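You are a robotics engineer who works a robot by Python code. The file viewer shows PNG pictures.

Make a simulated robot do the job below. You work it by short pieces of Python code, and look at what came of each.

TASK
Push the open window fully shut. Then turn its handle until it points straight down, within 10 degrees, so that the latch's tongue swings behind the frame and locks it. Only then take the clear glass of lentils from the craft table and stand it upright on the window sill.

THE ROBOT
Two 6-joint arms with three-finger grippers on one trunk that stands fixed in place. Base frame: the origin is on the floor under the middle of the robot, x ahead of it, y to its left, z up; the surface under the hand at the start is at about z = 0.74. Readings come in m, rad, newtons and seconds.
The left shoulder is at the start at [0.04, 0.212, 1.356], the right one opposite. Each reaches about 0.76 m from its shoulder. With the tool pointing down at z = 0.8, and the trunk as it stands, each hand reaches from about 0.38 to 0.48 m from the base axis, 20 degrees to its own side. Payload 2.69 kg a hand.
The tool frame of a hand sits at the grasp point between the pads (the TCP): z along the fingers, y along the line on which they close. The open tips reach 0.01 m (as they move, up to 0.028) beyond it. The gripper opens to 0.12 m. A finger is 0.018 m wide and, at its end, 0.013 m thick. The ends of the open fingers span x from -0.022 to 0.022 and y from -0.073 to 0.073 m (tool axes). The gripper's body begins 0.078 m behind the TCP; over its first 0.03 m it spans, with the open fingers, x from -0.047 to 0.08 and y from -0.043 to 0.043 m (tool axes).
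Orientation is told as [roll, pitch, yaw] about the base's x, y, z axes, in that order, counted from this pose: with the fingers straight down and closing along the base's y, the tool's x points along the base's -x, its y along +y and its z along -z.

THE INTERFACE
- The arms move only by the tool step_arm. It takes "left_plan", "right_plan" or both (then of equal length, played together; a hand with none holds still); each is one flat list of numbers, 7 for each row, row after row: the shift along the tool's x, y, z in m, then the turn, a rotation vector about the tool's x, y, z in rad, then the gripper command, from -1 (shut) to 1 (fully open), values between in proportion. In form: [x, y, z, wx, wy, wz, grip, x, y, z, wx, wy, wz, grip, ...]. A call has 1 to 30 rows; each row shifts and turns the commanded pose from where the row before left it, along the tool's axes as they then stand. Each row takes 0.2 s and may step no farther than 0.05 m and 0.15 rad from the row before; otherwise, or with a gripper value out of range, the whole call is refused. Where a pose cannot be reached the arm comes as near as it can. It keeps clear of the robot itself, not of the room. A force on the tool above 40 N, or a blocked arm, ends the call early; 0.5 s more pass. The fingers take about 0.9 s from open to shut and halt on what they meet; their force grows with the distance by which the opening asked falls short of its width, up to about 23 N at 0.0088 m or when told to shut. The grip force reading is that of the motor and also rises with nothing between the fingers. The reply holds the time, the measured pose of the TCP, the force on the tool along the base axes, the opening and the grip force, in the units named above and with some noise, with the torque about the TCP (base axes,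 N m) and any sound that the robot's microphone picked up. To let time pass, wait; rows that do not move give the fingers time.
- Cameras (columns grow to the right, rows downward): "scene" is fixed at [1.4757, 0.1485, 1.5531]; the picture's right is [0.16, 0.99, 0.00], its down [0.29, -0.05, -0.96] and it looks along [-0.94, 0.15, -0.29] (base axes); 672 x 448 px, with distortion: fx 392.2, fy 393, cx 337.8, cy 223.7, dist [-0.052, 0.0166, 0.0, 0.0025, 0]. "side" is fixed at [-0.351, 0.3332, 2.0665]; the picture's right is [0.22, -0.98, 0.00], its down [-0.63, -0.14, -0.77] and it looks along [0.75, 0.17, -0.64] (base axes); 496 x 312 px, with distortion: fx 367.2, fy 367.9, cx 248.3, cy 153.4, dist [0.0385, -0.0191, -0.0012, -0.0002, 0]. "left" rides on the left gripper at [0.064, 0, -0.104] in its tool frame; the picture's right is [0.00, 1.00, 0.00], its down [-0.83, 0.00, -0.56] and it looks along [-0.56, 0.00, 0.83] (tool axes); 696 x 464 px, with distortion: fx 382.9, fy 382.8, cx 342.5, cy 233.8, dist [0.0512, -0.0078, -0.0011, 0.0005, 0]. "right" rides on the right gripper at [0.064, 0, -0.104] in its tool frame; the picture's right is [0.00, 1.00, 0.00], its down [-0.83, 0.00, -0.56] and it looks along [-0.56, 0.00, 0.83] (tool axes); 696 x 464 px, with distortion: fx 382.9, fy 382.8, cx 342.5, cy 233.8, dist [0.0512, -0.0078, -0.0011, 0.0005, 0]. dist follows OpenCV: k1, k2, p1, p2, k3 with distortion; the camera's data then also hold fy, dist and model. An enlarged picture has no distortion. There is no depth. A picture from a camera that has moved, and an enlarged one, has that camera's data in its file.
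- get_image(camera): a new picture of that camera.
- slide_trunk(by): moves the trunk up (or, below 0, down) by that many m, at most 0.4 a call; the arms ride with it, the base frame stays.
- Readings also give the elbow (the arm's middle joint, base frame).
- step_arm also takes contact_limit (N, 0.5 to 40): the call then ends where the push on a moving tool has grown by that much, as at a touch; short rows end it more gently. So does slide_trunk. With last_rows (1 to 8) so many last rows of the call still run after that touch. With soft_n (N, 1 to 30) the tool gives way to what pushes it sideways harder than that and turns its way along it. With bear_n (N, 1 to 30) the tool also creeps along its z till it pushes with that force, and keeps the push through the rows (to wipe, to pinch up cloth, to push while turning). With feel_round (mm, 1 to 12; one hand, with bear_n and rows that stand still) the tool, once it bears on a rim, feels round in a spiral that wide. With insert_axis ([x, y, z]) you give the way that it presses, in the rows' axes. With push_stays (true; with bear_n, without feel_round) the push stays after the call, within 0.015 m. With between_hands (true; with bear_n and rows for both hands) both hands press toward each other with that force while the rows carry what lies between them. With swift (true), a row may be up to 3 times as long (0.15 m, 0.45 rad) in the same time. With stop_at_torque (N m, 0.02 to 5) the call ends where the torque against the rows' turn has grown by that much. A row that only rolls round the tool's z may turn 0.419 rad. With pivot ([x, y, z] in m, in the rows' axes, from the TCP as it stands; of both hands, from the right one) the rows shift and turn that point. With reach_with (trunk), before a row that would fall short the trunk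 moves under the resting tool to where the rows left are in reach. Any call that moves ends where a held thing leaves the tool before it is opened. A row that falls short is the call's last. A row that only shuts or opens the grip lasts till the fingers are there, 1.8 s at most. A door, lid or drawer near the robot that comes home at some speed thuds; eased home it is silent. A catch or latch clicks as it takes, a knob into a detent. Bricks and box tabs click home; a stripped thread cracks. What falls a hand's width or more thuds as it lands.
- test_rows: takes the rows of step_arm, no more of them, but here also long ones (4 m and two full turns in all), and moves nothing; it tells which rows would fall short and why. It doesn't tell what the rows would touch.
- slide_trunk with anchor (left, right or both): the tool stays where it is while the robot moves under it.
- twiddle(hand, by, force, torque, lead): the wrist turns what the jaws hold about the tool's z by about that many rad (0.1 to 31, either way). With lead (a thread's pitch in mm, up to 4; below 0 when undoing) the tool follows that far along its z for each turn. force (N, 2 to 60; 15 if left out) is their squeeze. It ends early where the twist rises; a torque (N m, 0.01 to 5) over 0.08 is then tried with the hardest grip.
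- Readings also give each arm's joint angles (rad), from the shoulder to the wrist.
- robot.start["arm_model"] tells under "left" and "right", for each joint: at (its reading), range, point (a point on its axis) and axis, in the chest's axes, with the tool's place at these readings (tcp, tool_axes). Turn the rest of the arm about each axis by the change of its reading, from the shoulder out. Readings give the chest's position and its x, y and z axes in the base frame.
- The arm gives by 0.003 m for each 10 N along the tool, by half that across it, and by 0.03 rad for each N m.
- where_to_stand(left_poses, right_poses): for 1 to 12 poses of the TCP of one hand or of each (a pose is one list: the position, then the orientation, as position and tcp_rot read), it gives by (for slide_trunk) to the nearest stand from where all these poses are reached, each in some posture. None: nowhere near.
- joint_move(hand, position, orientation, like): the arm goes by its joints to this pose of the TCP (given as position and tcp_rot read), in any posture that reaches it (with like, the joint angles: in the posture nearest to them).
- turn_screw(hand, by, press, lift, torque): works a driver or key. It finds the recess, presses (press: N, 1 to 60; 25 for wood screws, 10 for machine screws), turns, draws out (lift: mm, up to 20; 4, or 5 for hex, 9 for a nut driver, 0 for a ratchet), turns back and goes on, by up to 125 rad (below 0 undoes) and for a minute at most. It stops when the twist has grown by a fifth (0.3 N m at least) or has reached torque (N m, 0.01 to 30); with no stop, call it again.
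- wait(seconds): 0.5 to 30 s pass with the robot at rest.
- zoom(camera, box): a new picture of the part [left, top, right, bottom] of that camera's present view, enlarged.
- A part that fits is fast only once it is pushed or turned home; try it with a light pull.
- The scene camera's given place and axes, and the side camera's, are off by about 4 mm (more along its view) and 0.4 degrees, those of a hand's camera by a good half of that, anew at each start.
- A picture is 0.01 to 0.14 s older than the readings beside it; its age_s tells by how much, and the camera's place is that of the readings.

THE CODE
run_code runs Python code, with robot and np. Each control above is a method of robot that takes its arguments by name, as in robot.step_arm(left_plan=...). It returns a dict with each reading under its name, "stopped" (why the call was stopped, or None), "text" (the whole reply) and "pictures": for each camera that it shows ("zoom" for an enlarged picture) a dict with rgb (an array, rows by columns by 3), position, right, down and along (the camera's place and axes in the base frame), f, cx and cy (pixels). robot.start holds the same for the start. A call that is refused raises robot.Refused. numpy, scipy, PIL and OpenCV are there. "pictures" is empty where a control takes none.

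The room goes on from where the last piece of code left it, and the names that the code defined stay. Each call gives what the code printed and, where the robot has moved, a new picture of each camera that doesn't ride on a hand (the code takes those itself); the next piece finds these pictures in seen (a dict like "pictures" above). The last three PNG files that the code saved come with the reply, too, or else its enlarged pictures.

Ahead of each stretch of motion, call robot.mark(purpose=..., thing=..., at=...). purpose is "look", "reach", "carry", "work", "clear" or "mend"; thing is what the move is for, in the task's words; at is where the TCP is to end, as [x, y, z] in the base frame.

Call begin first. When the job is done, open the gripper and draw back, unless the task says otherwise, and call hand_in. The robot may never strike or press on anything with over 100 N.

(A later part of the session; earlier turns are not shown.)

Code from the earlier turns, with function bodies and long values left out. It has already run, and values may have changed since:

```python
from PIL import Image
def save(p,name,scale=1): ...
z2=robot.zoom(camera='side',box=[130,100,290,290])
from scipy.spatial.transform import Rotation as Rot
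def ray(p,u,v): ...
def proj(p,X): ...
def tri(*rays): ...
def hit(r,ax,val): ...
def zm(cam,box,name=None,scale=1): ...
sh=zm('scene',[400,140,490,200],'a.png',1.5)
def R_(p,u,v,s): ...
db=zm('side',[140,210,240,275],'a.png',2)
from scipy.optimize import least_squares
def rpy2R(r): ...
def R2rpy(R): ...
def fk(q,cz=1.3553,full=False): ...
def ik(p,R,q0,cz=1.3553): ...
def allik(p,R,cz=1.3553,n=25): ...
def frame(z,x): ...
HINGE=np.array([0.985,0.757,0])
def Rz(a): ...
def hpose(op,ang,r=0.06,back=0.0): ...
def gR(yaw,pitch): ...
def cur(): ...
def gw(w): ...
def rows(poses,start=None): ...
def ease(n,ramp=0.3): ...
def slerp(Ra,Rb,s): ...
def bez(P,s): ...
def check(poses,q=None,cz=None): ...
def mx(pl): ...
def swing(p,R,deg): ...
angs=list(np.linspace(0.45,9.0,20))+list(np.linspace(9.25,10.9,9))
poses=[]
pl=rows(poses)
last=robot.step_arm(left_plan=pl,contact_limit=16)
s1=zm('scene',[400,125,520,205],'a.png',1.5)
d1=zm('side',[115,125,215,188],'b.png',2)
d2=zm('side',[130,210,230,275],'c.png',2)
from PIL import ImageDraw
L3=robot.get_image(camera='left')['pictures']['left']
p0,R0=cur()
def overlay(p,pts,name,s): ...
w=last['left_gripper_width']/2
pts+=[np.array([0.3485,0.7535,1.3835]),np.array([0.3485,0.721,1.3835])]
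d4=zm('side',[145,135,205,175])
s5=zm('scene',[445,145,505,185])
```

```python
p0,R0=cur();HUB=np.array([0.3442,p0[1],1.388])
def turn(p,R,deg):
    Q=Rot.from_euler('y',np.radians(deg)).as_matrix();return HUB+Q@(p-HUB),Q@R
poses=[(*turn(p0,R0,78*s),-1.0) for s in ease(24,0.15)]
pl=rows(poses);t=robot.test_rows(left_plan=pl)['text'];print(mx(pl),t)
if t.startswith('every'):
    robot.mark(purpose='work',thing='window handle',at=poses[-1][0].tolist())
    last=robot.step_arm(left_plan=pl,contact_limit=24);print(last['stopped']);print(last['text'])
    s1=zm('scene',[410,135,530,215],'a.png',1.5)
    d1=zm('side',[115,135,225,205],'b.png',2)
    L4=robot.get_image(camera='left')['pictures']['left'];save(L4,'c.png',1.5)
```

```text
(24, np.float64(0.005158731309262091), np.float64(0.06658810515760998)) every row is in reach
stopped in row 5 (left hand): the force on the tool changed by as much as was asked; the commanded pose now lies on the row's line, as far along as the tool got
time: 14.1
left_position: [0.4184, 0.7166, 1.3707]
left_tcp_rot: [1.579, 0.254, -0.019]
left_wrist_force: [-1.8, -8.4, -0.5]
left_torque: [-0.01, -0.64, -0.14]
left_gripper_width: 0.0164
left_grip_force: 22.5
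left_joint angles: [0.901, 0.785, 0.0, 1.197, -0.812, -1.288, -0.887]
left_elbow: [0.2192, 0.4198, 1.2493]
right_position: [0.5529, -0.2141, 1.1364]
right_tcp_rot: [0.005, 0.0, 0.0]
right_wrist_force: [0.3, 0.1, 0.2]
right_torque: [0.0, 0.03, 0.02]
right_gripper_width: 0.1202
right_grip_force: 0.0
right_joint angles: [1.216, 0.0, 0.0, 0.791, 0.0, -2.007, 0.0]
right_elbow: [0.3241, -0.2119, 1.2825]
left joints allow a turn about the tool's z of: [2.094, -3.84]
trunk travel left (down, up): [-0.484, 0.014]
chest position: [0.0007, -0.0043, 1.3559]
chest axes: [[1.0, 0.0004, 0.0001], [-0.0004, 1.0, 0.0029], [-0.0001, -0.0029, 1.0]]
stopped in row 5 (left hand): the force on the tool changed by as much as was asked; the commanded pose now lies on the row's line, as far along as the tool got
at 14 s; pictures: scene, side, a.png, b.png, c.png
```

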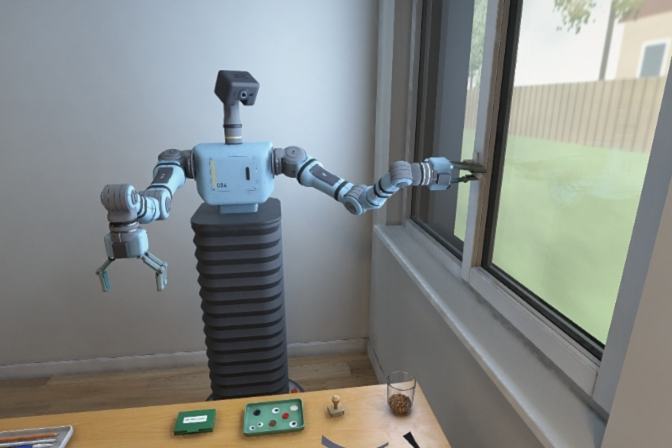

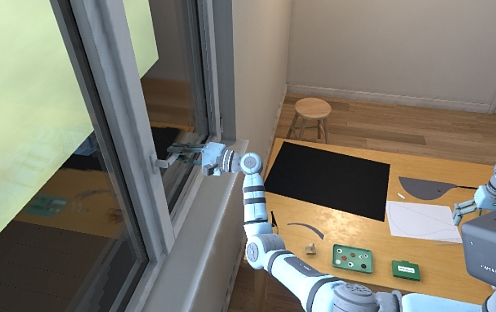

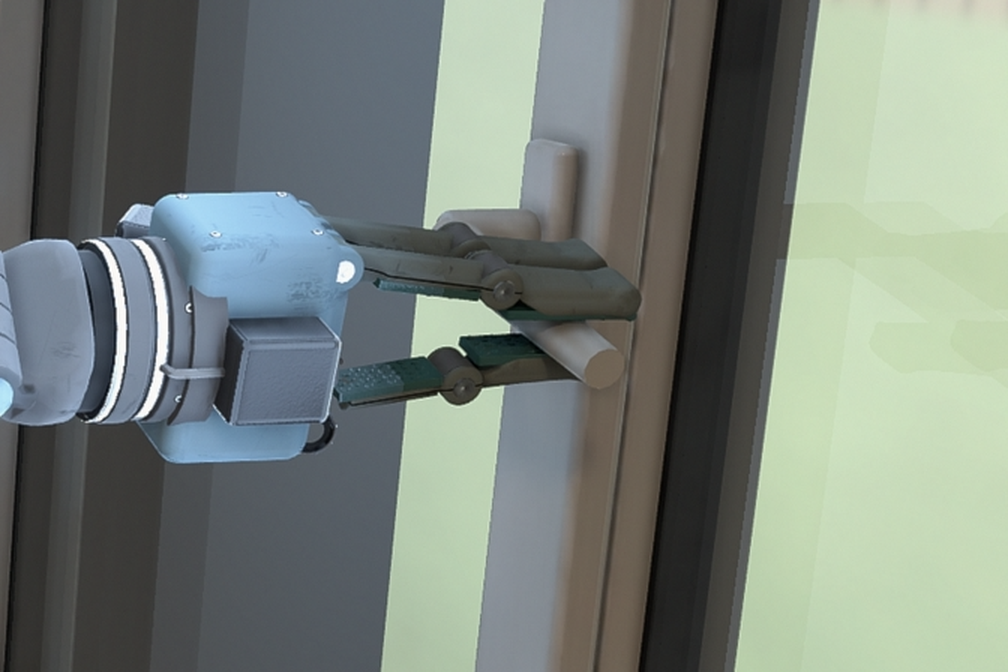

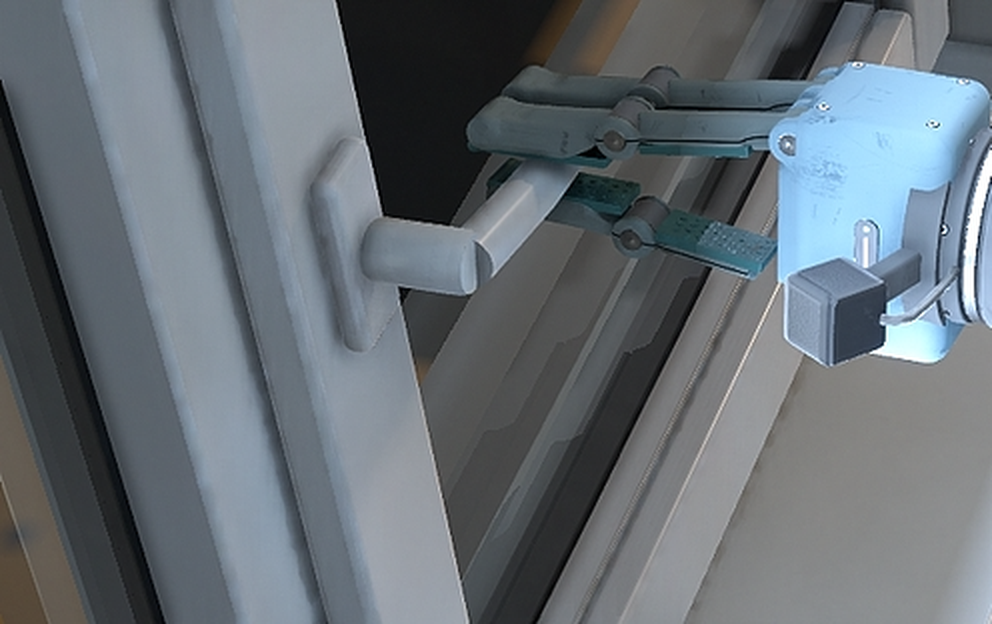

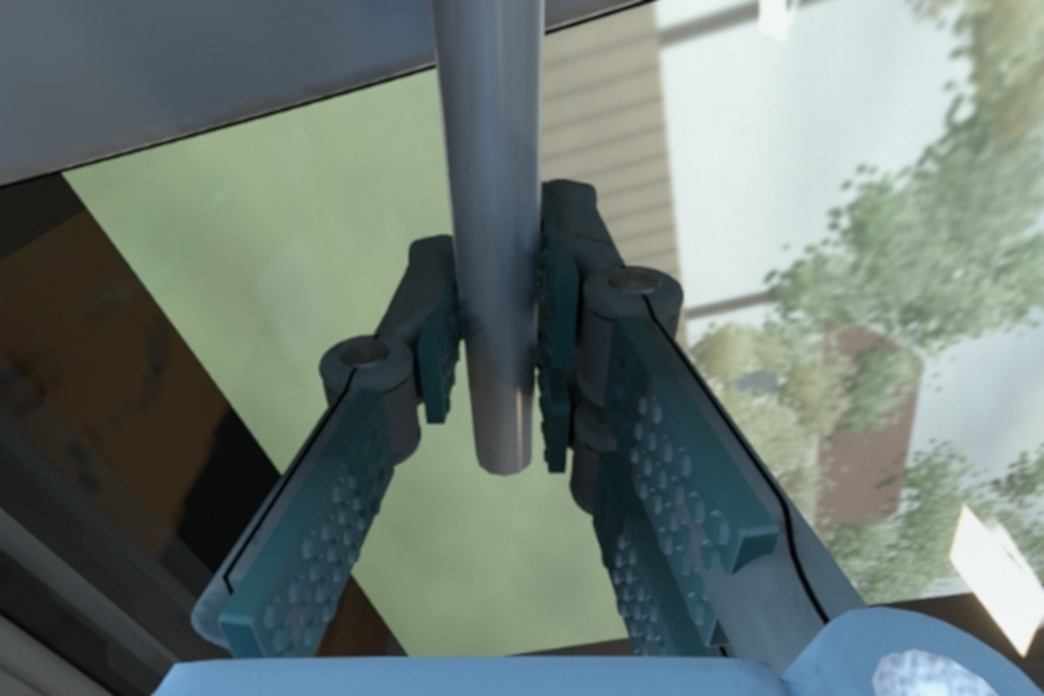

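```python
from scipy.ndimage import map_coordinates,gaussian_filter
def edge(p,a,b,s,half=5,n=60,sign=0):
    g=gaussian_filter(p['rgb'].astype(float).mean(2),0.8)
    a=(np.array(a)+.5)/s-.5;b=(np.array(b)+.5)/s-.5;t=(b-a)/np.linalg.norm(b-a);nn=np.array([-t[1],t[0]])
    o=np.arange(-half,half+.01,.1);out=[]
    for u in np.linspace(0.02,0.98,n):
        c=a+(b-a)*u
        v=np.mean([map_coordinates(g,[c[1]+k*t[1]+o*nn[1],c[0]+k*t[0]+o*nn[0]],order=3) for k in (-2,0,2)],0)
        d=np.gradient(v);d=np.abs(d) if sign==0 else d*sign
        out.append(c+nn*o[np.argmax(d)])
    return np.array(out)
def line3(p,E,z):
    P=np.array([hit(ray(p,*e),2,z) for e in E])
    f=least_squares(lambda q:P[:,1]-q[0]-q[1]*(P[:,0]-0.35),[0.76,0],loss='soft_l1',f_scale=0.0003)
    return 'y@0.35=%.4f slope=%.3f deg res %.5f'%(f.x[0],np.degrees(f.x[1]),np.median(np.abs(f.fun)))
def sashcheck():
    s=zm('scene',[440,255,640,425])
    print('sash bottom',line3(s,edge(s,(225,116),(700,548),1.5,3,30,-1),0.9867))
    print('frame foot',line3(s,edge(s,(90,14),(765,650),1.5,4,30,1),0.95))
    print('sill edge',line3(s,edge(s,(5,72),(495,665),1.5,4,30,-1),0.95))
    return s
s6=sashcheck()
for x in (0.32,0.33,0.34): print('box',hit(R_(sh,920,178,1.5),0,x),hit(R_(sh,905,312,1.5),0,x),hit(R_(sh,952,178,1.5),0,x))
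save(z2['pictures']['zoom'],'a.png',2)
d5=zm('side',[90,130,190,195],'b.png',2)
s7=zm('scene',[470,135,560,195],'c.png',1.5)
```

```text
sash bottom y@0.35=0.7655 slope=-0.387 deg res 0.00007
frame foot y@0.35=0.7786 slope=-0.111 deg res 0.00027
sill edge y@0.35=0.6372 slope=-0.373 deg res 0.00027
box [0.32   0.7987 1.3994] [0.32   0.7985 1.3612] [0.32   0.8085 1.3992]
box [0.33   0.7931 1.4007] [0.33   0.7929 1.3629] [0.33   0.8028 1.4005]
box [0.34   0.7875 1.402 ] [0.34   0.7873 1.3645] [0.34   0.7971 1.4019]
at 14 s; pictures: a.png, b.png, c.png
```

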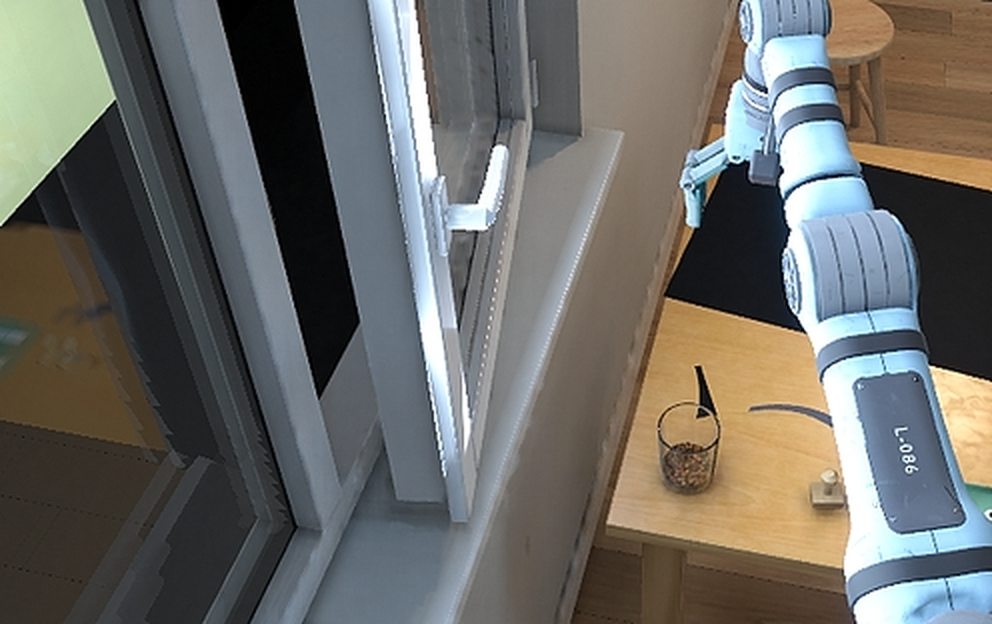

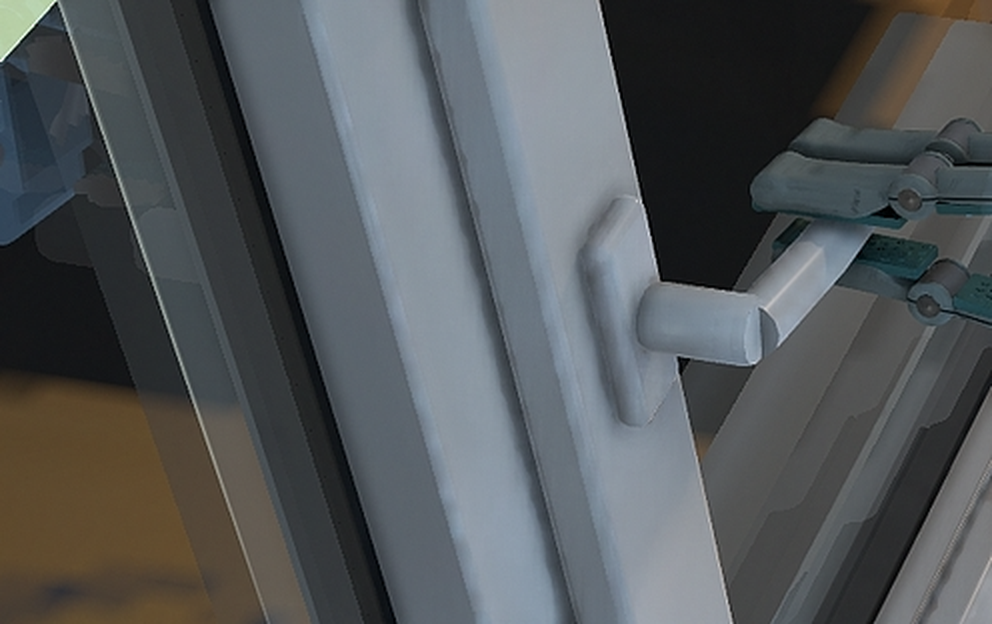

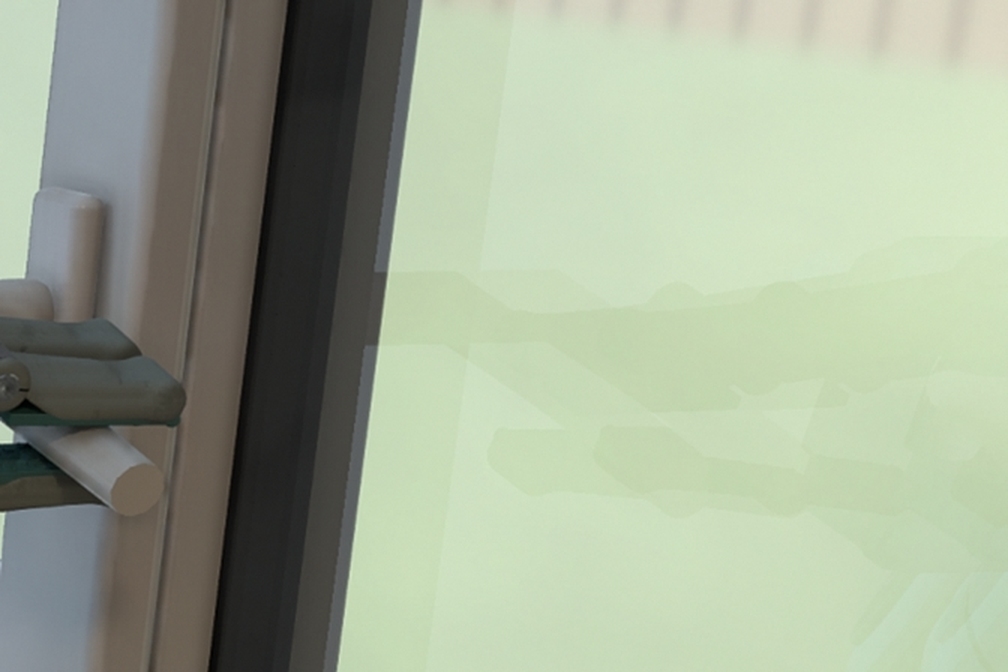

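```python
def rep():
    p,R=cur();F=np.array(last['left_wrist_force']);T=np.array(last['left_torque']);l=-R[:,0]
    r=p-HUB;r[1]=0
    print('stop',last['stopped'],'\np',p,'tool ang %.1f pos ang %.1f r %.4f'%(np.degrees(np.arctan2(-l[2],l[0])),np.degrees(np.arctan2(-r[2],r[0])),np.linalg.norm(r)),'z',R[:,2],'\nF',F,'Ftool',R.T@F,'T',T,'hub torque %.2f'%(np.cross(r,F)+T)[1],'w',last['left_gripper_width'])
    print([x for x in last['text'].split('\n') if 'sound' in x or 'hear' in x])
p0,R0=cur()
poses=[]
for a,dy in [(0,0.002),(0.5,0.004),(1.5,0.005),(2.5,0.005),(3.5,0.005),(4.5,0.005),(5.2,0.005),(5.2,0.005),(5.2,0.005)]:
    p,R=turn(p0,R0,a);poses.append((p+[0,dy,0],R,-1.0))
last=robot.step_arm(left_plan=rows(poses));rep();print(last['text'])
s8=zm('scene',[470,135,560,195],'a.png',1.5);s6=sashcheck()
```

```text
stop None 
p [0.4184 0.7175 1.3704] tool ang 18.8 pos ang 13.3 r 0.0763 z [0.0315 0.9993 0.022 ] 
F [  2.4 -10.8  10.9] Ftool [  0.9947  11.4215 -10.4771] T [ 0.08 -0.97 -0.16] hub torque -1.82 w 0.0188
[]
time: 16.0
left_position: [0.4184, 0.7175, 1.3704]
left_tcp_rot: [1.594, 0.328, -0.024]
left_wrist_force: [2.4, -10.8, 10.9]
left_mean force: [3.37, -10.52, 11.08]
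left_torque: [0.08, -0.97, -0.16]
left_gripper_width: 0.0188
left_grip_force: 22.9
left_joint angles: [0.887, 0.798, 0.0, 1.192, -0.805, -1.269, -0.944]
left_elbow: [0.2162, 0.4205, 1.2477]
right_position: [0.5519, -0.2168, 1.1349]
right_tcp_rot: [0.007, 0.002, 0.0]
right_wrist_force: [-0.4, 0.2, -0.5]
right_mean force: [-0.11, 0.36, -0.24]
right_torque: [0.0, -0.01, -0.02]
right_gripper_width: 0.1202
right_grip_force: 0.1
right_joint angles: [1.216, 0.0, 0.0, 0.791, 0.0, -2.007, 0.0]
right_elbow: [0.3241, -0.2119, 1.2825]
left joints allow a turn about the tool's z of: [1.92, -3.84]
trunk travel left (down, up): [-0.484, 0.014]
chest position: [-0.0008, -0.0078, 1.3569]
chest axes: [[1.0, -0.0003, 0.0002], [0.0003, 1.0, 0.0054], [-0.0002, -0.0054, 1.0]]
sash bottom y@0.35=0.7656 slope=-0.397 deg res 0.00008
frame foot y@0.35=0.7787 slope=-0.129 deg res 0.00024
sill edge y@0.35=0.6372 slope=-0.373 deg res 0.00025
at 16 s; pictures: scene, side, a.png
```

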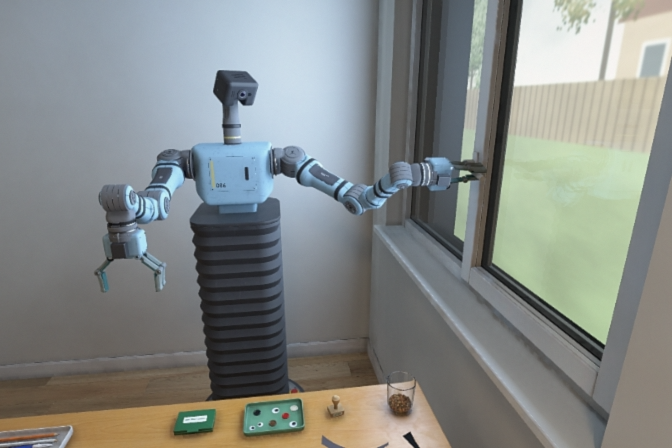

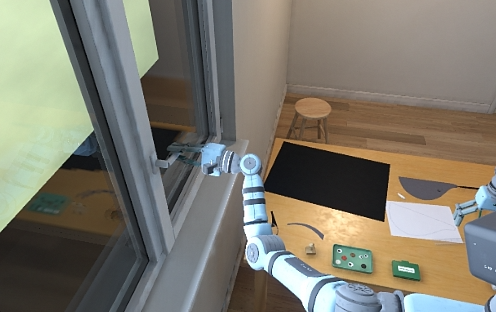

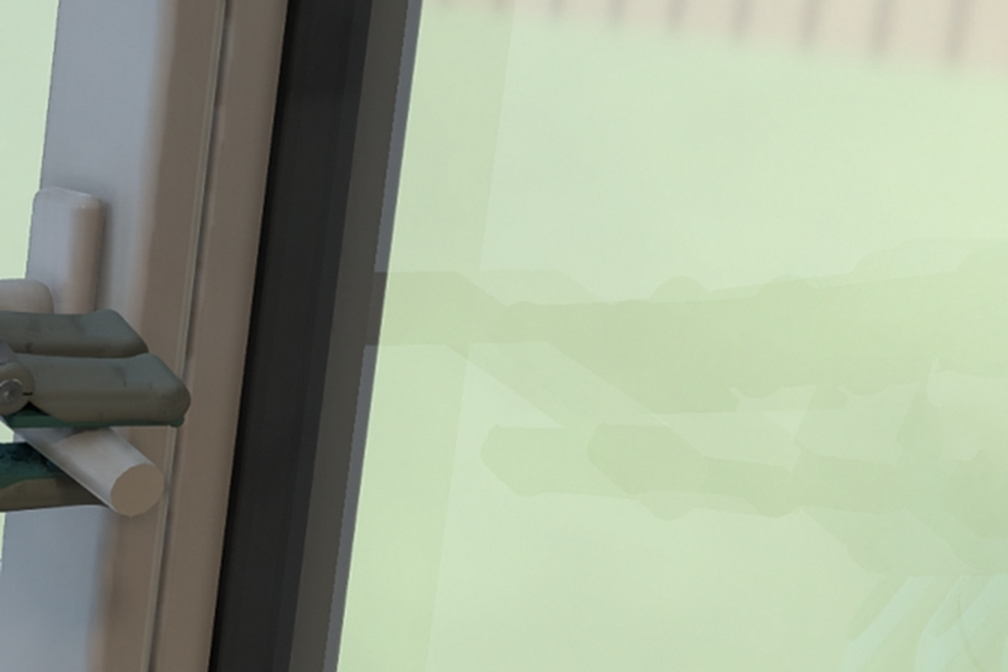

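```python
p0,R0=cur()
poses=[]
for s in ease(12,0.15):
    a=26*s
    poses.append((turn(p0,R0,a)[0],turn(p0,R0,max(0,a-6))[1],-1.0))
last=robot.step_arm(left_plan=rows(poses));rep()
s8=zm('scene',[440,135,530,195],'a.png',1.5)
L5=robot.get_image(camera='left')['pictures']['left'];save(L5,'c.png',1.5)
```

```text
stop None 
p [0.4055 0.7172 1.3428] tool ang 38.9 pos ang 36.4 r 0.0762 z [0.0375 0.9991 0.0181] 
F [11.9 -6.1 22.1] Ftool [ 4.4871 24.8907 -5.2486] T [ 0.07 -0.86 -0.3 ] hub torque -2.75 w 0.0176
[]
at 19 s; pictures: scene, side, a.png, c.png
```

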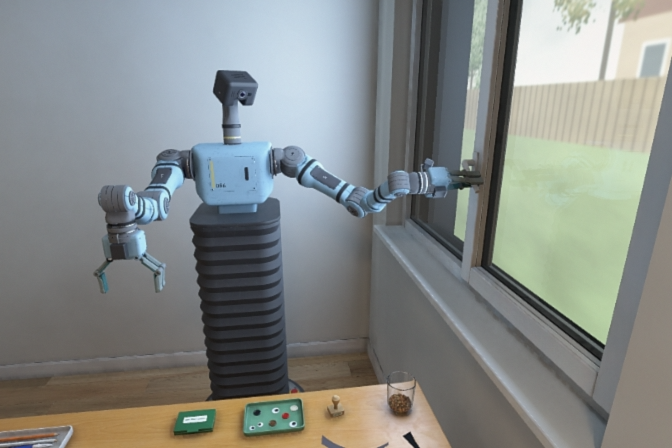

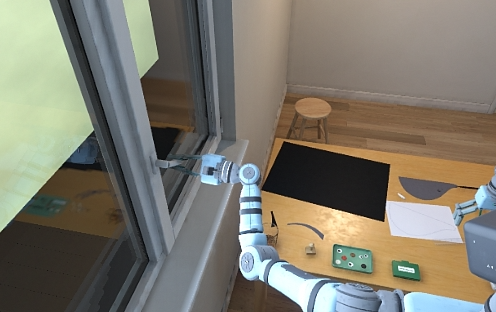

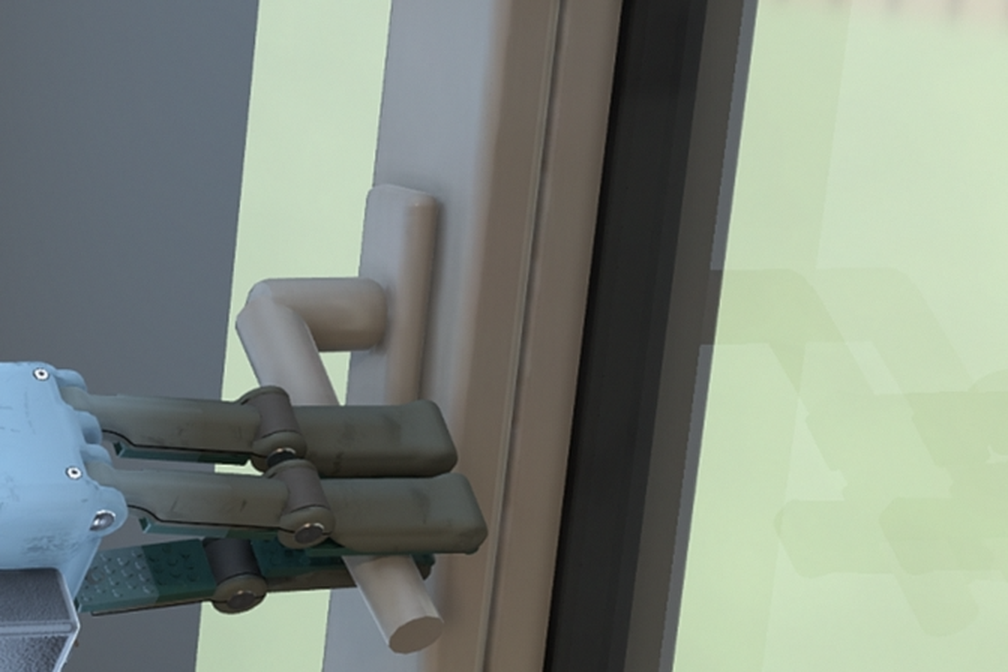

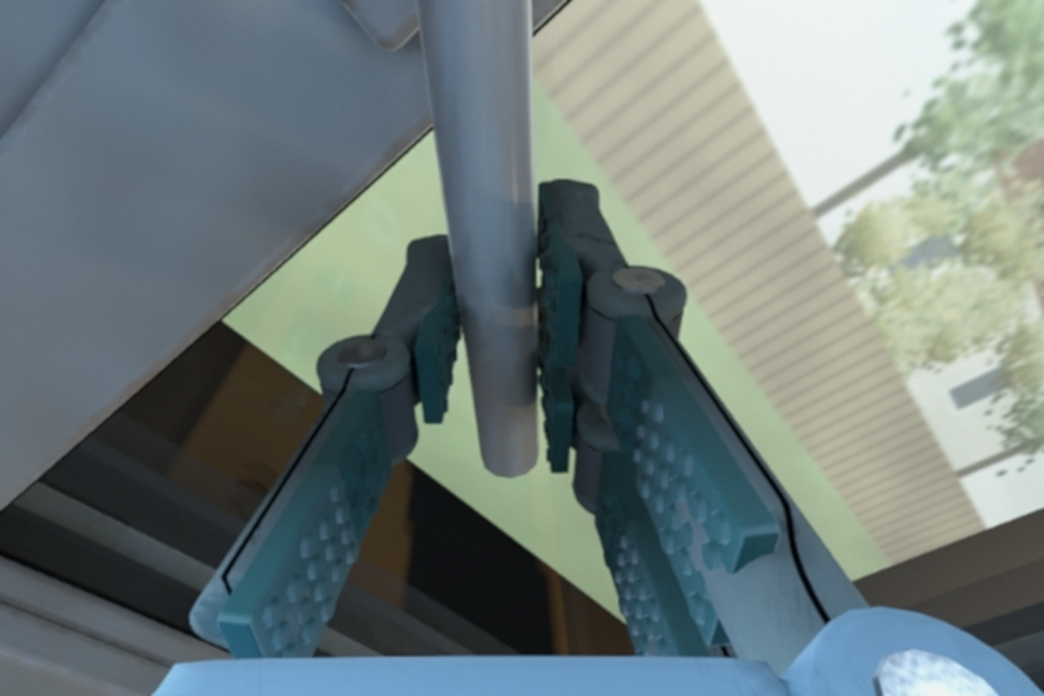

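```python
def cmdpose(th,d,lead=4.0,y=0.7172,r=0.0765):
    t=np.radians(th);l=np.array([np.cos(t),0,-np.sin(t)]);tg=np.array([-np.sin(t),0,-np.cos(t)])
    t2=np.radians(th+lead);l2=np.array([np.cos(t2),0,-np.sin(t2)])
    p=HUB+r*l+d*tg;p[1]=y
    return p,frame([0.018,1,0.003],-l2)
st=cmdpose(36.4,0.011)
poses=[(*cmdpose(36.4+(88-36.4)*s,0.011+0.003*s,y=0.7172+0.001*s),-1.0) for s in ease(18,0.15)]
last=robot.step_arm(left_plan=rows(poses,st));rep();print(last['text'])
s8=zm('scene',[420,140,540,220],'a.png',1.5)
d8=zm('side',[115,135,225,205],'b.png',2)
L5=robot.get_image(camera='left')['pictures']['left'];save(L5,'c.png',1.5)
```

```text
stop None 
p [0.3486 0.7166 1.3107] tool ang 91.0 pos ang 86.7 r 0.0774 z [ 0.0471  0.9989 -0.0086] 
F [ 25.2 -14.7   2.2] Ftool [  2.5454  25.8232 -13.5149] T [-0.29 -0.92 -0.28] hub torque -2.88 w 0.0188
[]
time: 22.4
left_position: [0.3486, 0.7166, 1.3107]
left_tcp_rot: [-1.123, 1.551, -2.741]
left_wrist_force: [25.2, -14.7, 2.2]
left_torque: [-0.29, -0.92, -0.28]
left_gripper_width: 0.0188
left_grip_force: 23.4
left_joint angles: [0.272, 1.182, 0.0, 1.599, -0.367, -1.559, -1.864]
left_elbow: [0.1005, 0.4834, 1.2566]
right_position: [0.5609, -0.2164, 1.1313]
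right_tcp_rot: [0.005, 0.008, 0.0]
right_wrist_force: [-0.2, -0.6, 0.1]
right_torque: [-0.04, -0.02, -0.01]
right_gripper_width: 0.1202
right_grip_force: 0.1
right_joint angles: [1.218, -0.002, 0.0, 0.785, 0.0, -2.005, 0.0]
right_elbow: [0.3254, -0.2107, 1.281]
left joints allow a turn about the tool's z of: [1.047, -4.887]
trunk travel left (down, up): [-0.484, 0.014]
chest position: [0.0091, -0.0055, 1.3579]
chest axes: [[1.0, -0.002, -0.0074], [0.0021, 1.0, 0.0043], [0.0074, -0.0044, 1.0]]
at 22 s; pictures: scene, side, a.png, b.png, c.png
```

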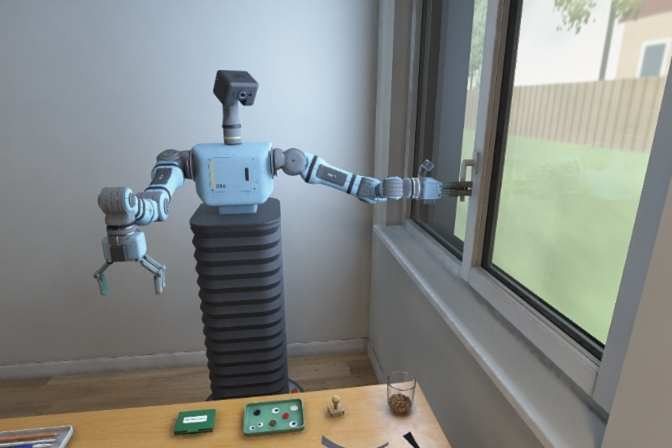

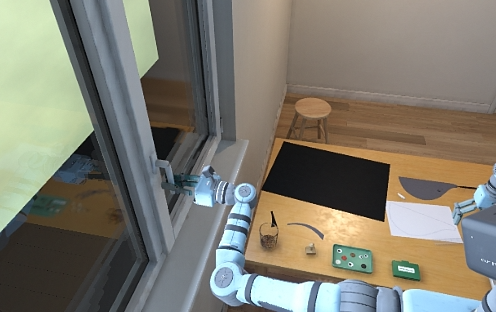

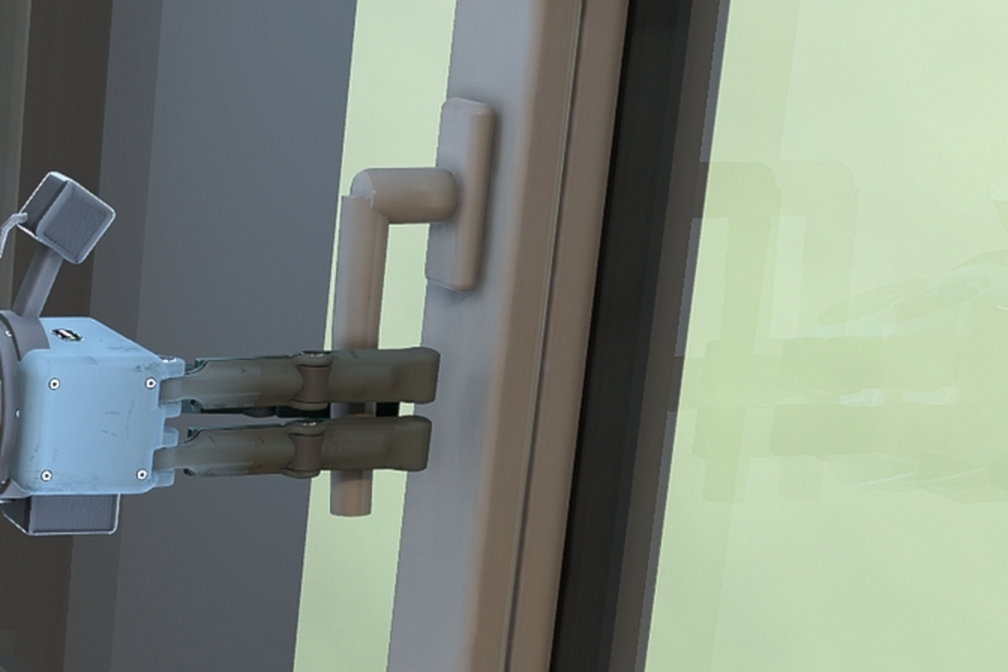

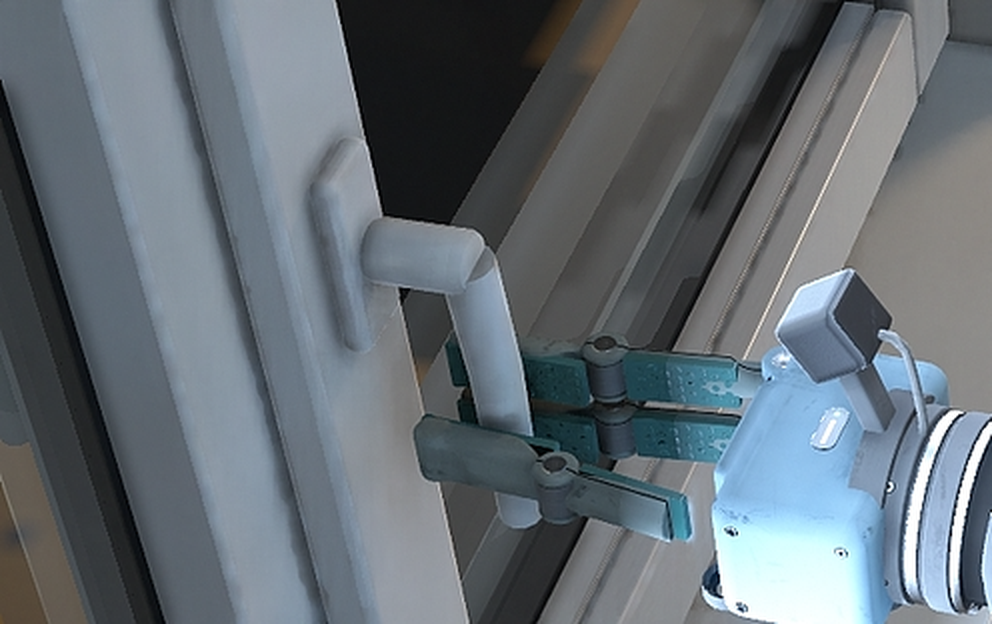

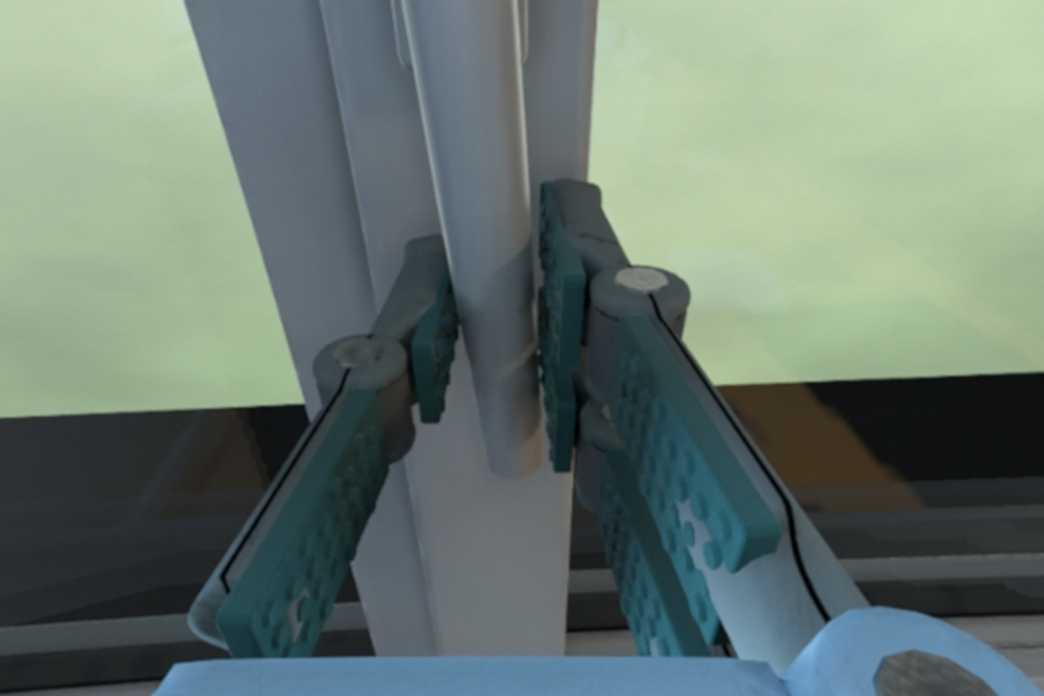

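```python
tip=tri(R_(s8,350,510,1.5),R_(d8,518,512,2));hb=tri(R_(s8,372,196,1.5),R_(d8,470,262,2));print(tip,hb)
v=tip[0]-hb[0];print('angle',np.degrees(np.arctan2(-v[2],v[0])))
st=cmdpose(88,0.014,y=0.7182)
poses=[(*cmdpose(89.5,0.014,3,0.7182),-1.0),(*cmdpose(91.2,0.014,2,0.7182),-1.0),(*cmdpose(91.4,0.014,1.8,0.7182),-1.0)]
for s in ease(6,0.3):
    poses.append((*cmdpose(91.4-1.4*s,0.014-0.0135*s,1.8-2.3*s,0.7182-0.018*s),-1.0))
last=robot.step_arm(left_plan=rows(poses,st));rep();print(last['text'])
s8=zm('scene',[420,140,540,220],'a.png',1.5)
d8=zm('side',[115,135,225,205],'b.png',2)
L5=robot.get_image(camera='left')['pictures']['left'];save(L5,'c.png',1.5);s6=sashcheck()
```

```text
(array([0.3556, 0.7245, 1.2639]), [0.0011131750876959784, 0.001113175087696465]) (array([0.3517, 0.7229, 1.3819]), [0.0018850684195631372, 0.001885068419563076])
angle 88.0793715091765
stop None 
p [0.3458 0.7141 1.3104] tool ang 89.5 pos ang 88.8 r 0.0776 z [ 0.0242  0.9997 -0.0028] 
F [4.3 9.8 5.2] Ftool [5.1898 4.1103 9.8865] T [ 0.03 -0.38 -0.03] hub torque -0.72 w 0.0163
[]
time: 24.6
left_position: [0.3458, 0.7141, 1.3104]
left_tcp_rot: [1.277, 1.561, -0.318]
left_wrist_force: [4.3, 9.8, 5.2]
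left_torque: [0.03, -0.38, -0.03]
left_gripper_width: 0.0163
left_grip_force: 22.5
left_joint angles: [0.347, 1.096, 0.0, 1.6, -0.466, -1.571, -1.922]
left_elbow: [0.1101, 0.471, 1.2421]
right_position: [0.553, -0.2099, 1.1369]
right_tcp_rot: [0.0, 0.0, 0.0]
right_wrist_force: [0.0, -0.6, 0.2]
right_torque: [0.0, -0.01, 0.02]
right_gripper_width: 0.1202
right_grip_force: 0.1
right_joint angles: [1.213, 0.003, 0.0, 0.796, 0.002, -2.011, 0.0]
right_elbow: [0.3229, -0.2118, 1.2815]
left joints allow a turn about the tool's z of: [1.047, -4.887]
trunk travel left (down, up): [-0.484, 0.014]
chest position: [0.0011, 0.0025, 1.3565]
chest axes: [[1.0, 0.0023, -0.0009], [-0.0023, 1.0, -0.0026], [0.0009, 0.0026, 1.0]]
sash bottom y@0.35=0.7641 slope=-0.260 deg res 0.00007
frame foot y@0.35=0.7792 slope=-0.177 deg res 0.00027
sill edge y@0.35=0.6371 slope=-0.350 deg res 0.00037
at 25 s; pictures: scene, side, a.png, b.png, c.png
```

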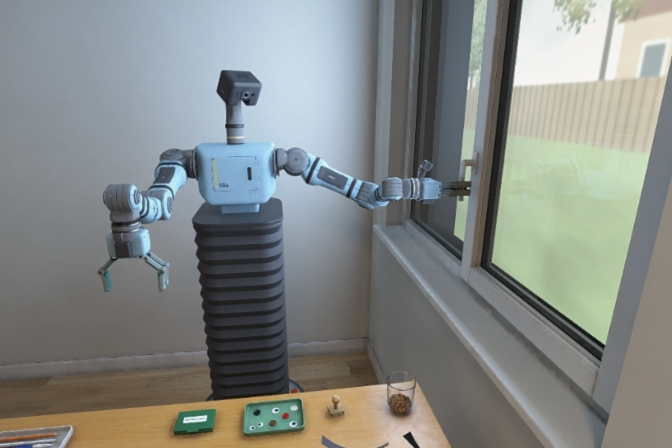

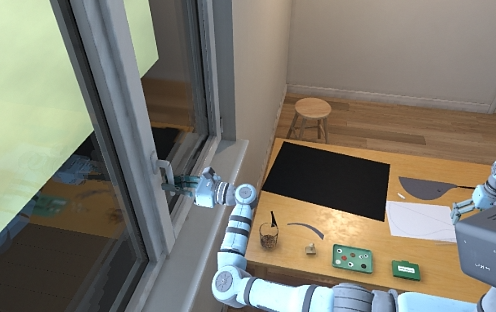

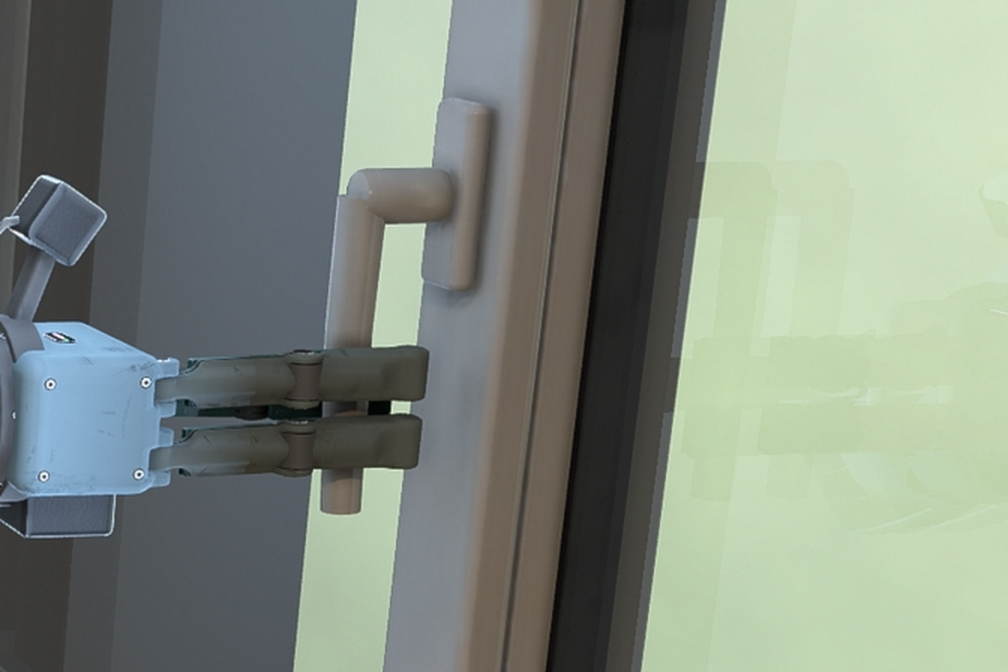

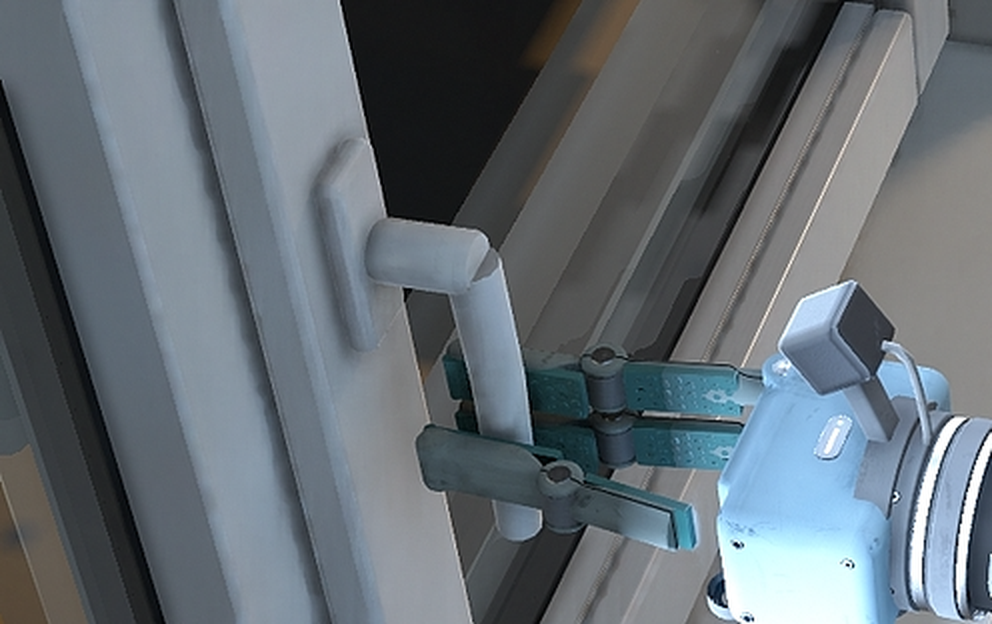

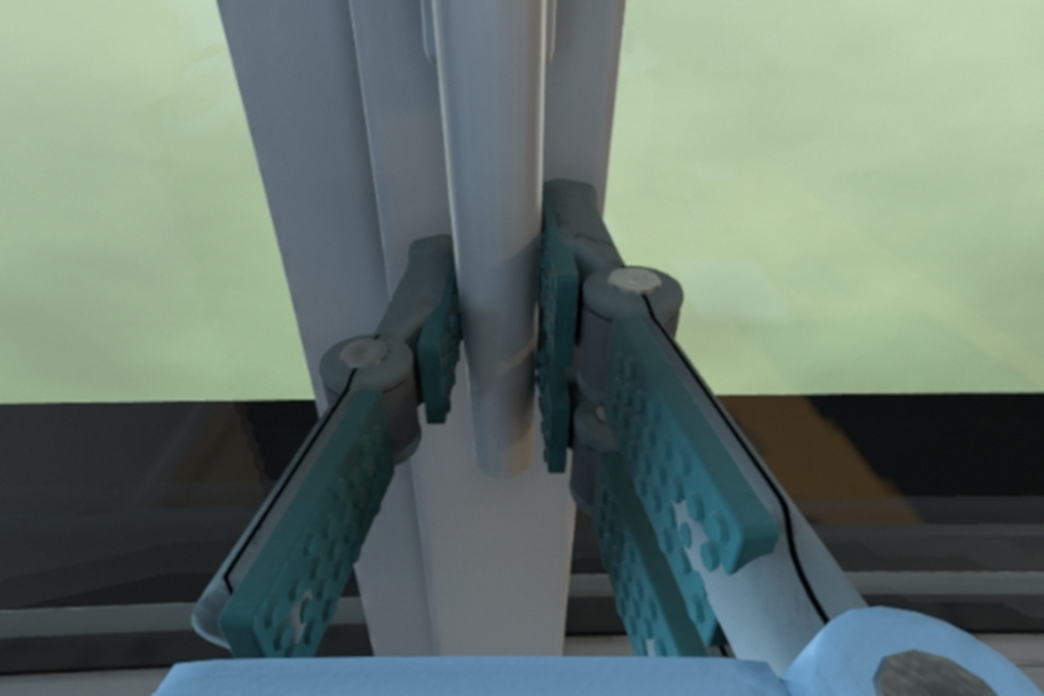

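```python
G=np.array([0.616,0.4615,0.797])
def gRr(yaw,pit): return gR(yaw,pit)@Rz(np.radians(2.0))
Rg=gRr(42,20);DZ=0.26
pre=G-0.11*Rg[:,2]
p0,R0=cur();p1=pre+[0,0,DZ]
P=[p0,p0+[0.0,-0.13,0],p1+[-0.05,0.10,0.15],p1]
poses=[(p0,R0,gw(0.05))]
for s in ease(17,0.25):
    u=np.clip((s-0.08)/0.92,0,1);u=u*u*(3-2*u)*0.5+0.5*u
    poses.append((bez(P,s),slerp(R0,Rg,u),gw(0.05+0.07*min(1,s*1.5))))
q=check(poses);pl=rows(poses);print(mx(pl));print(robot.test_rows(left_plan=pl)['text'])
cz=last['chest position'][2]-DZ
q=check([(G,Rg,0),(G+[-0.02,0.02,0.15],gRr(50,20),0),(np.array([0.55,0.57,1.05]),gRr(65,20),0),(np.array([0.5,0.70,1.03]),gRr(75,20),0),(np.array([0.5,0.70,1.007]),gRr(75,20),0)],q,cz)
Rr=robot.get_image(camera='right')['pictures']['right'];save(Rr,'a.png')
```

```text
[0.3458 0.7141 1.3104] [ 0.35  1.09  1.59 -0.47 -1.57 -1.92] 0.0 elb [0.112 0.473 1.24 ] wr [0.34  0.494 1.311]
[0.3458 0.7105 1.3104] [ 0.35  1.09  1.6  -0.47 -1.58 -1.92] 0.0 elb [0.112 0.473 1.239] wr [0.34  0.49  1.311]
[0.3464 0.6999 1.3101] [ 0.34  1.07  1.64 -0.49 -1.61 -1.94] 0.0 elb [0.113 0.47  1.234] wr [0.341 0.48  1.311]
[0.3486 0.6825 1.309 ] [ 0.35  1.03  1.7  -0.53 -1.66 -1.98] 0.0 elb [0.118 0.464 1.225] wr [0.343 0.462 1.31 ]
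[0.3544 0.6589 1.306 ] [ 0.35  0.99  1.78 -0.54 -1.7  -2.03] 0.0 elb [0.121 0.459 1.216] wr [0.341 0.439 1.31 ]
[0.365  0.6313 1.3001] [ 0.36  0.93  1.87 -0.57 -1.73 -2.1 ] 0.0 elb [0.127 0.448 1.202] wr [0.34  0.413 1.309]
[0.3789 0.6048 1.2916] [ 0.37  0.85  1.93 -0.59 -1.73 -2.18] 0.0 elb [0.135 0.433 1.186] wr [0.339 0.389 1.306]
[0.3955 0.5791 1.2805] [ 0.38  0.76  1.98 -0.61 -1.71 -2.25] 0.0 elb [0.144 0.415 1.17 ] wr [0.339 0.367 1.302]
[0.414  0.5542 1.2667] [ 0.39  0.67  2.01 -0.62 -1.67 -2.31] 0.0 elb [0.152 0.396 1.155] wr [0.341 0.348 1.296]
[0.4337 0.5299 1.2501] [ 0.39  0.59  2.02 -0.61 -1.62 -2.36] 0.0 elb [0.158 0.375 1.142] wr [0.344 0.332 1.288]
[0.4541 0.5061 1.2308] [ 0.39  0.51  2.01 -0.6  -1.55 -2.4 ] 0.0 elb [0.162 0.355 1.129] wr [0.349 0.318 1.277]
[0.4743 0.4826 1.2086] [ 0.38  0.43  1.98 -0.59 -1.48 -2.43] 0.0 elb [0.164 0.334 1.119] wr [0.355 0.306 1.262]
[0.4938 0.4594 1.1836] [ 0.36  0.35  1.93 -0.58 -1.39 -2.45] 0.0 elb [0.164 0.314 1.11 ] wr [0.362 0.294 1.244]
[0.5117 0.4362 1.1555] [ 0.35  0.28  1.87 -0.59 -1.29 -2.45] 0.0 elb [0.163 0.294 1.102] wr [0.37  0.281 1.223]
[0.5249 0.4171 1.1302] [ 0.34  0.22  1.81 -0.61 -1.2  -2.44] 0.0 elb [0.161 0.277 1.096] wr [0.377 0.27  1.202]
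[0.5333 0.4034 1.1109] [ 0.33  0.18  1.75 -0.63 -1.14 -2.43] 0.0 elb [0.16  0.264 1.093] wr [0.382 0.262 1.185]
[0.5378 0.3951 1.0987] [ 0.32  0.15  1.71 -0.66 -1.1  -2.41] 0.0 elb [0.159 0.257 1.091] wr [0.384 0.256 1.174]
[0.5392 0.3923 1.0946] [ 0.32  0.14  1.7  -0.66 -1.09 -2.41] 0.0 elb [0.158 0.254 1.09 ] wr [0.385 0.254 1.17 ]
(18, np.float64(0.040556555218267204), np.float64(0.09404804384732444))
every row is in reach
[0.616  0.4615 0.797 ] [ 0.61  0.25  1.03 -0.71 -0.73 -2.17] 0.0 elb [0.225 0.286 0.879] wr [0.462 0.323 0.872]
[0.596  0.4815 0.947 ] [ 0.75  0.31  1.4  -0.54 -1.22 -2.48] 0.0 elb [0.251 0.302 0.912] wr [0.463 0.323 1.022]
[0.55 0.57 1.05] [ 1.    0.46  1.31 -0.57 -1.43 -2.53] 0.0 elb [0.276 0.343 0.979] wr [0.462 0.382 1.125]
[0.5  0.7  1.03] [ 1.06  0.69  0.96 -0.51 -1.21 -2.38] 0.0 elb [0.251 0.399 1.009] wr [0.446 0.5   1.105]
[0.5   0.7   1.007] [ 1.    0.69  0.96 -0.51 -1.19 -2.33] 0.0 elb [0.245 0.399 0.998] wr [0.446 0.5   1.082]
at 25 s; pictures: scene, side, a.png
```

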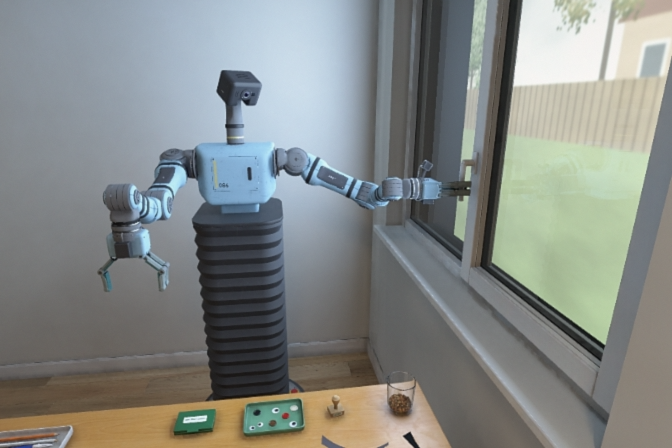

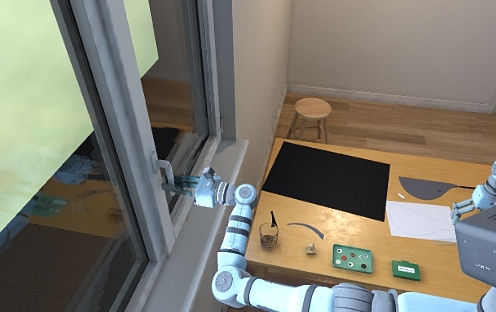

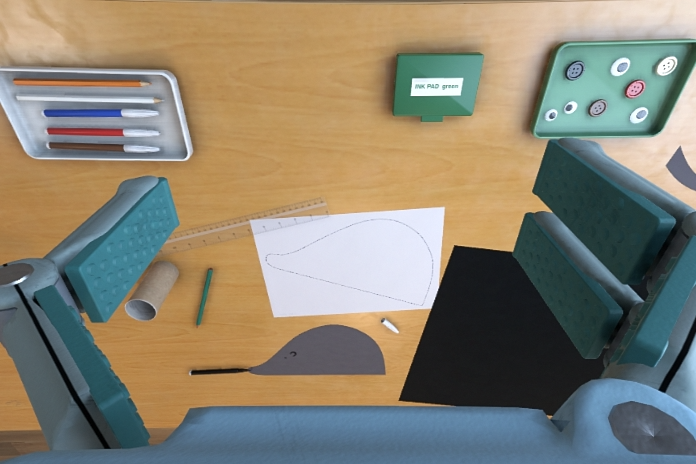

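```python
robot.mark(purpose='clear',thing='window handle',at=p0.tolist())
last=robot.step_arm(left_plan=[0,0,0,0,0,0,gw(0.05)])
p0,R0=cur()
P=[p0,p0+[0.0,-0.13,0],p1+[-0.05,0.10,0.15],p1]
poses=[]
for s in ease(17,0.25):
    u=np.clip((s-0.08)/0.92,0,1);u=u*u*(3-2*u)*0.5+0.5*u
    poses.append((bez(P,s),slerp(R0,Rg,u),gw(0.05+0.07*min(1,s*1.5))))
robot.mark(purpose='reach',thing='clear glass of lentils',at=G.tolist())
last=robot.step_arm(left_plan=rows(poses));print(last['stopped'],last['left_position'],last['chest position'])
if not last['stopped']:
    last=robot.slide_trunk(by=-DZ);print(last['text'])
L6=robot.get_image(camera='left')['pictures']['left']
circ=lambda c,r,z:[np.array([c[0]+r*np.cos(a),c[1]+r*np.sin(a),z]) for a in np.linspace(0,2*np.pi,24,endpoint=False)]
overlay(L6,circ(G,0.04,0.832)+circ(G,0.036,0.74),'a.png',1.5)
s9=zm('scene',[290,320,470,440],'b.png',1.5)
```

```text
None [0.5367, 0.3893, 1.0907] [0.0005, -0.0001, 1.3563]
time: 34.0
left_position: [0.5377, 0.3888, 0.8328]
left_tcp_rot: [-0.125, 1.209, -2.534]
left_wrist_force: [-0.2, -0.1, -0.6]
left_torque: [-0.01, 0.01, 0.0]
left_gripper_width: 0.1199
left_grip_force: 0.0
left_joint angles: [0.318, 0.129, 0.0, 1.703, -0.675, -1.094, -2.416]
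left_elbow: [0.1574, 0.2509, 0.8293]
right_position: [0.5526, -0.2121, 0.8786]
right_tcp_rot: [0.002, 0.0, 0.0]
right_wrist_force: [0.8, -0.1, -0.9]
right_torque: [0.0, 0.01, -0.03]
right_gripper_width: 0.1202
right_grip_force: 0.1
right_joint angles: [1.22, 0.0, 0.0, 0.784, 0.0, -2.005, 0.0]
right_elbow: [0.3251, -0.2109, 1.0221]
trunk travel left (down, up): [-0.223, 0.274]
chest position: [0.0014, 0.001, 1.0975]
chest axes: [[1.0, 0.0, -0.0001], [0.0, 1.0, 0.0], [0.0001, 0.0, 1.0]]
at 34 s; pictures: scene, side, a.png, b.png
```

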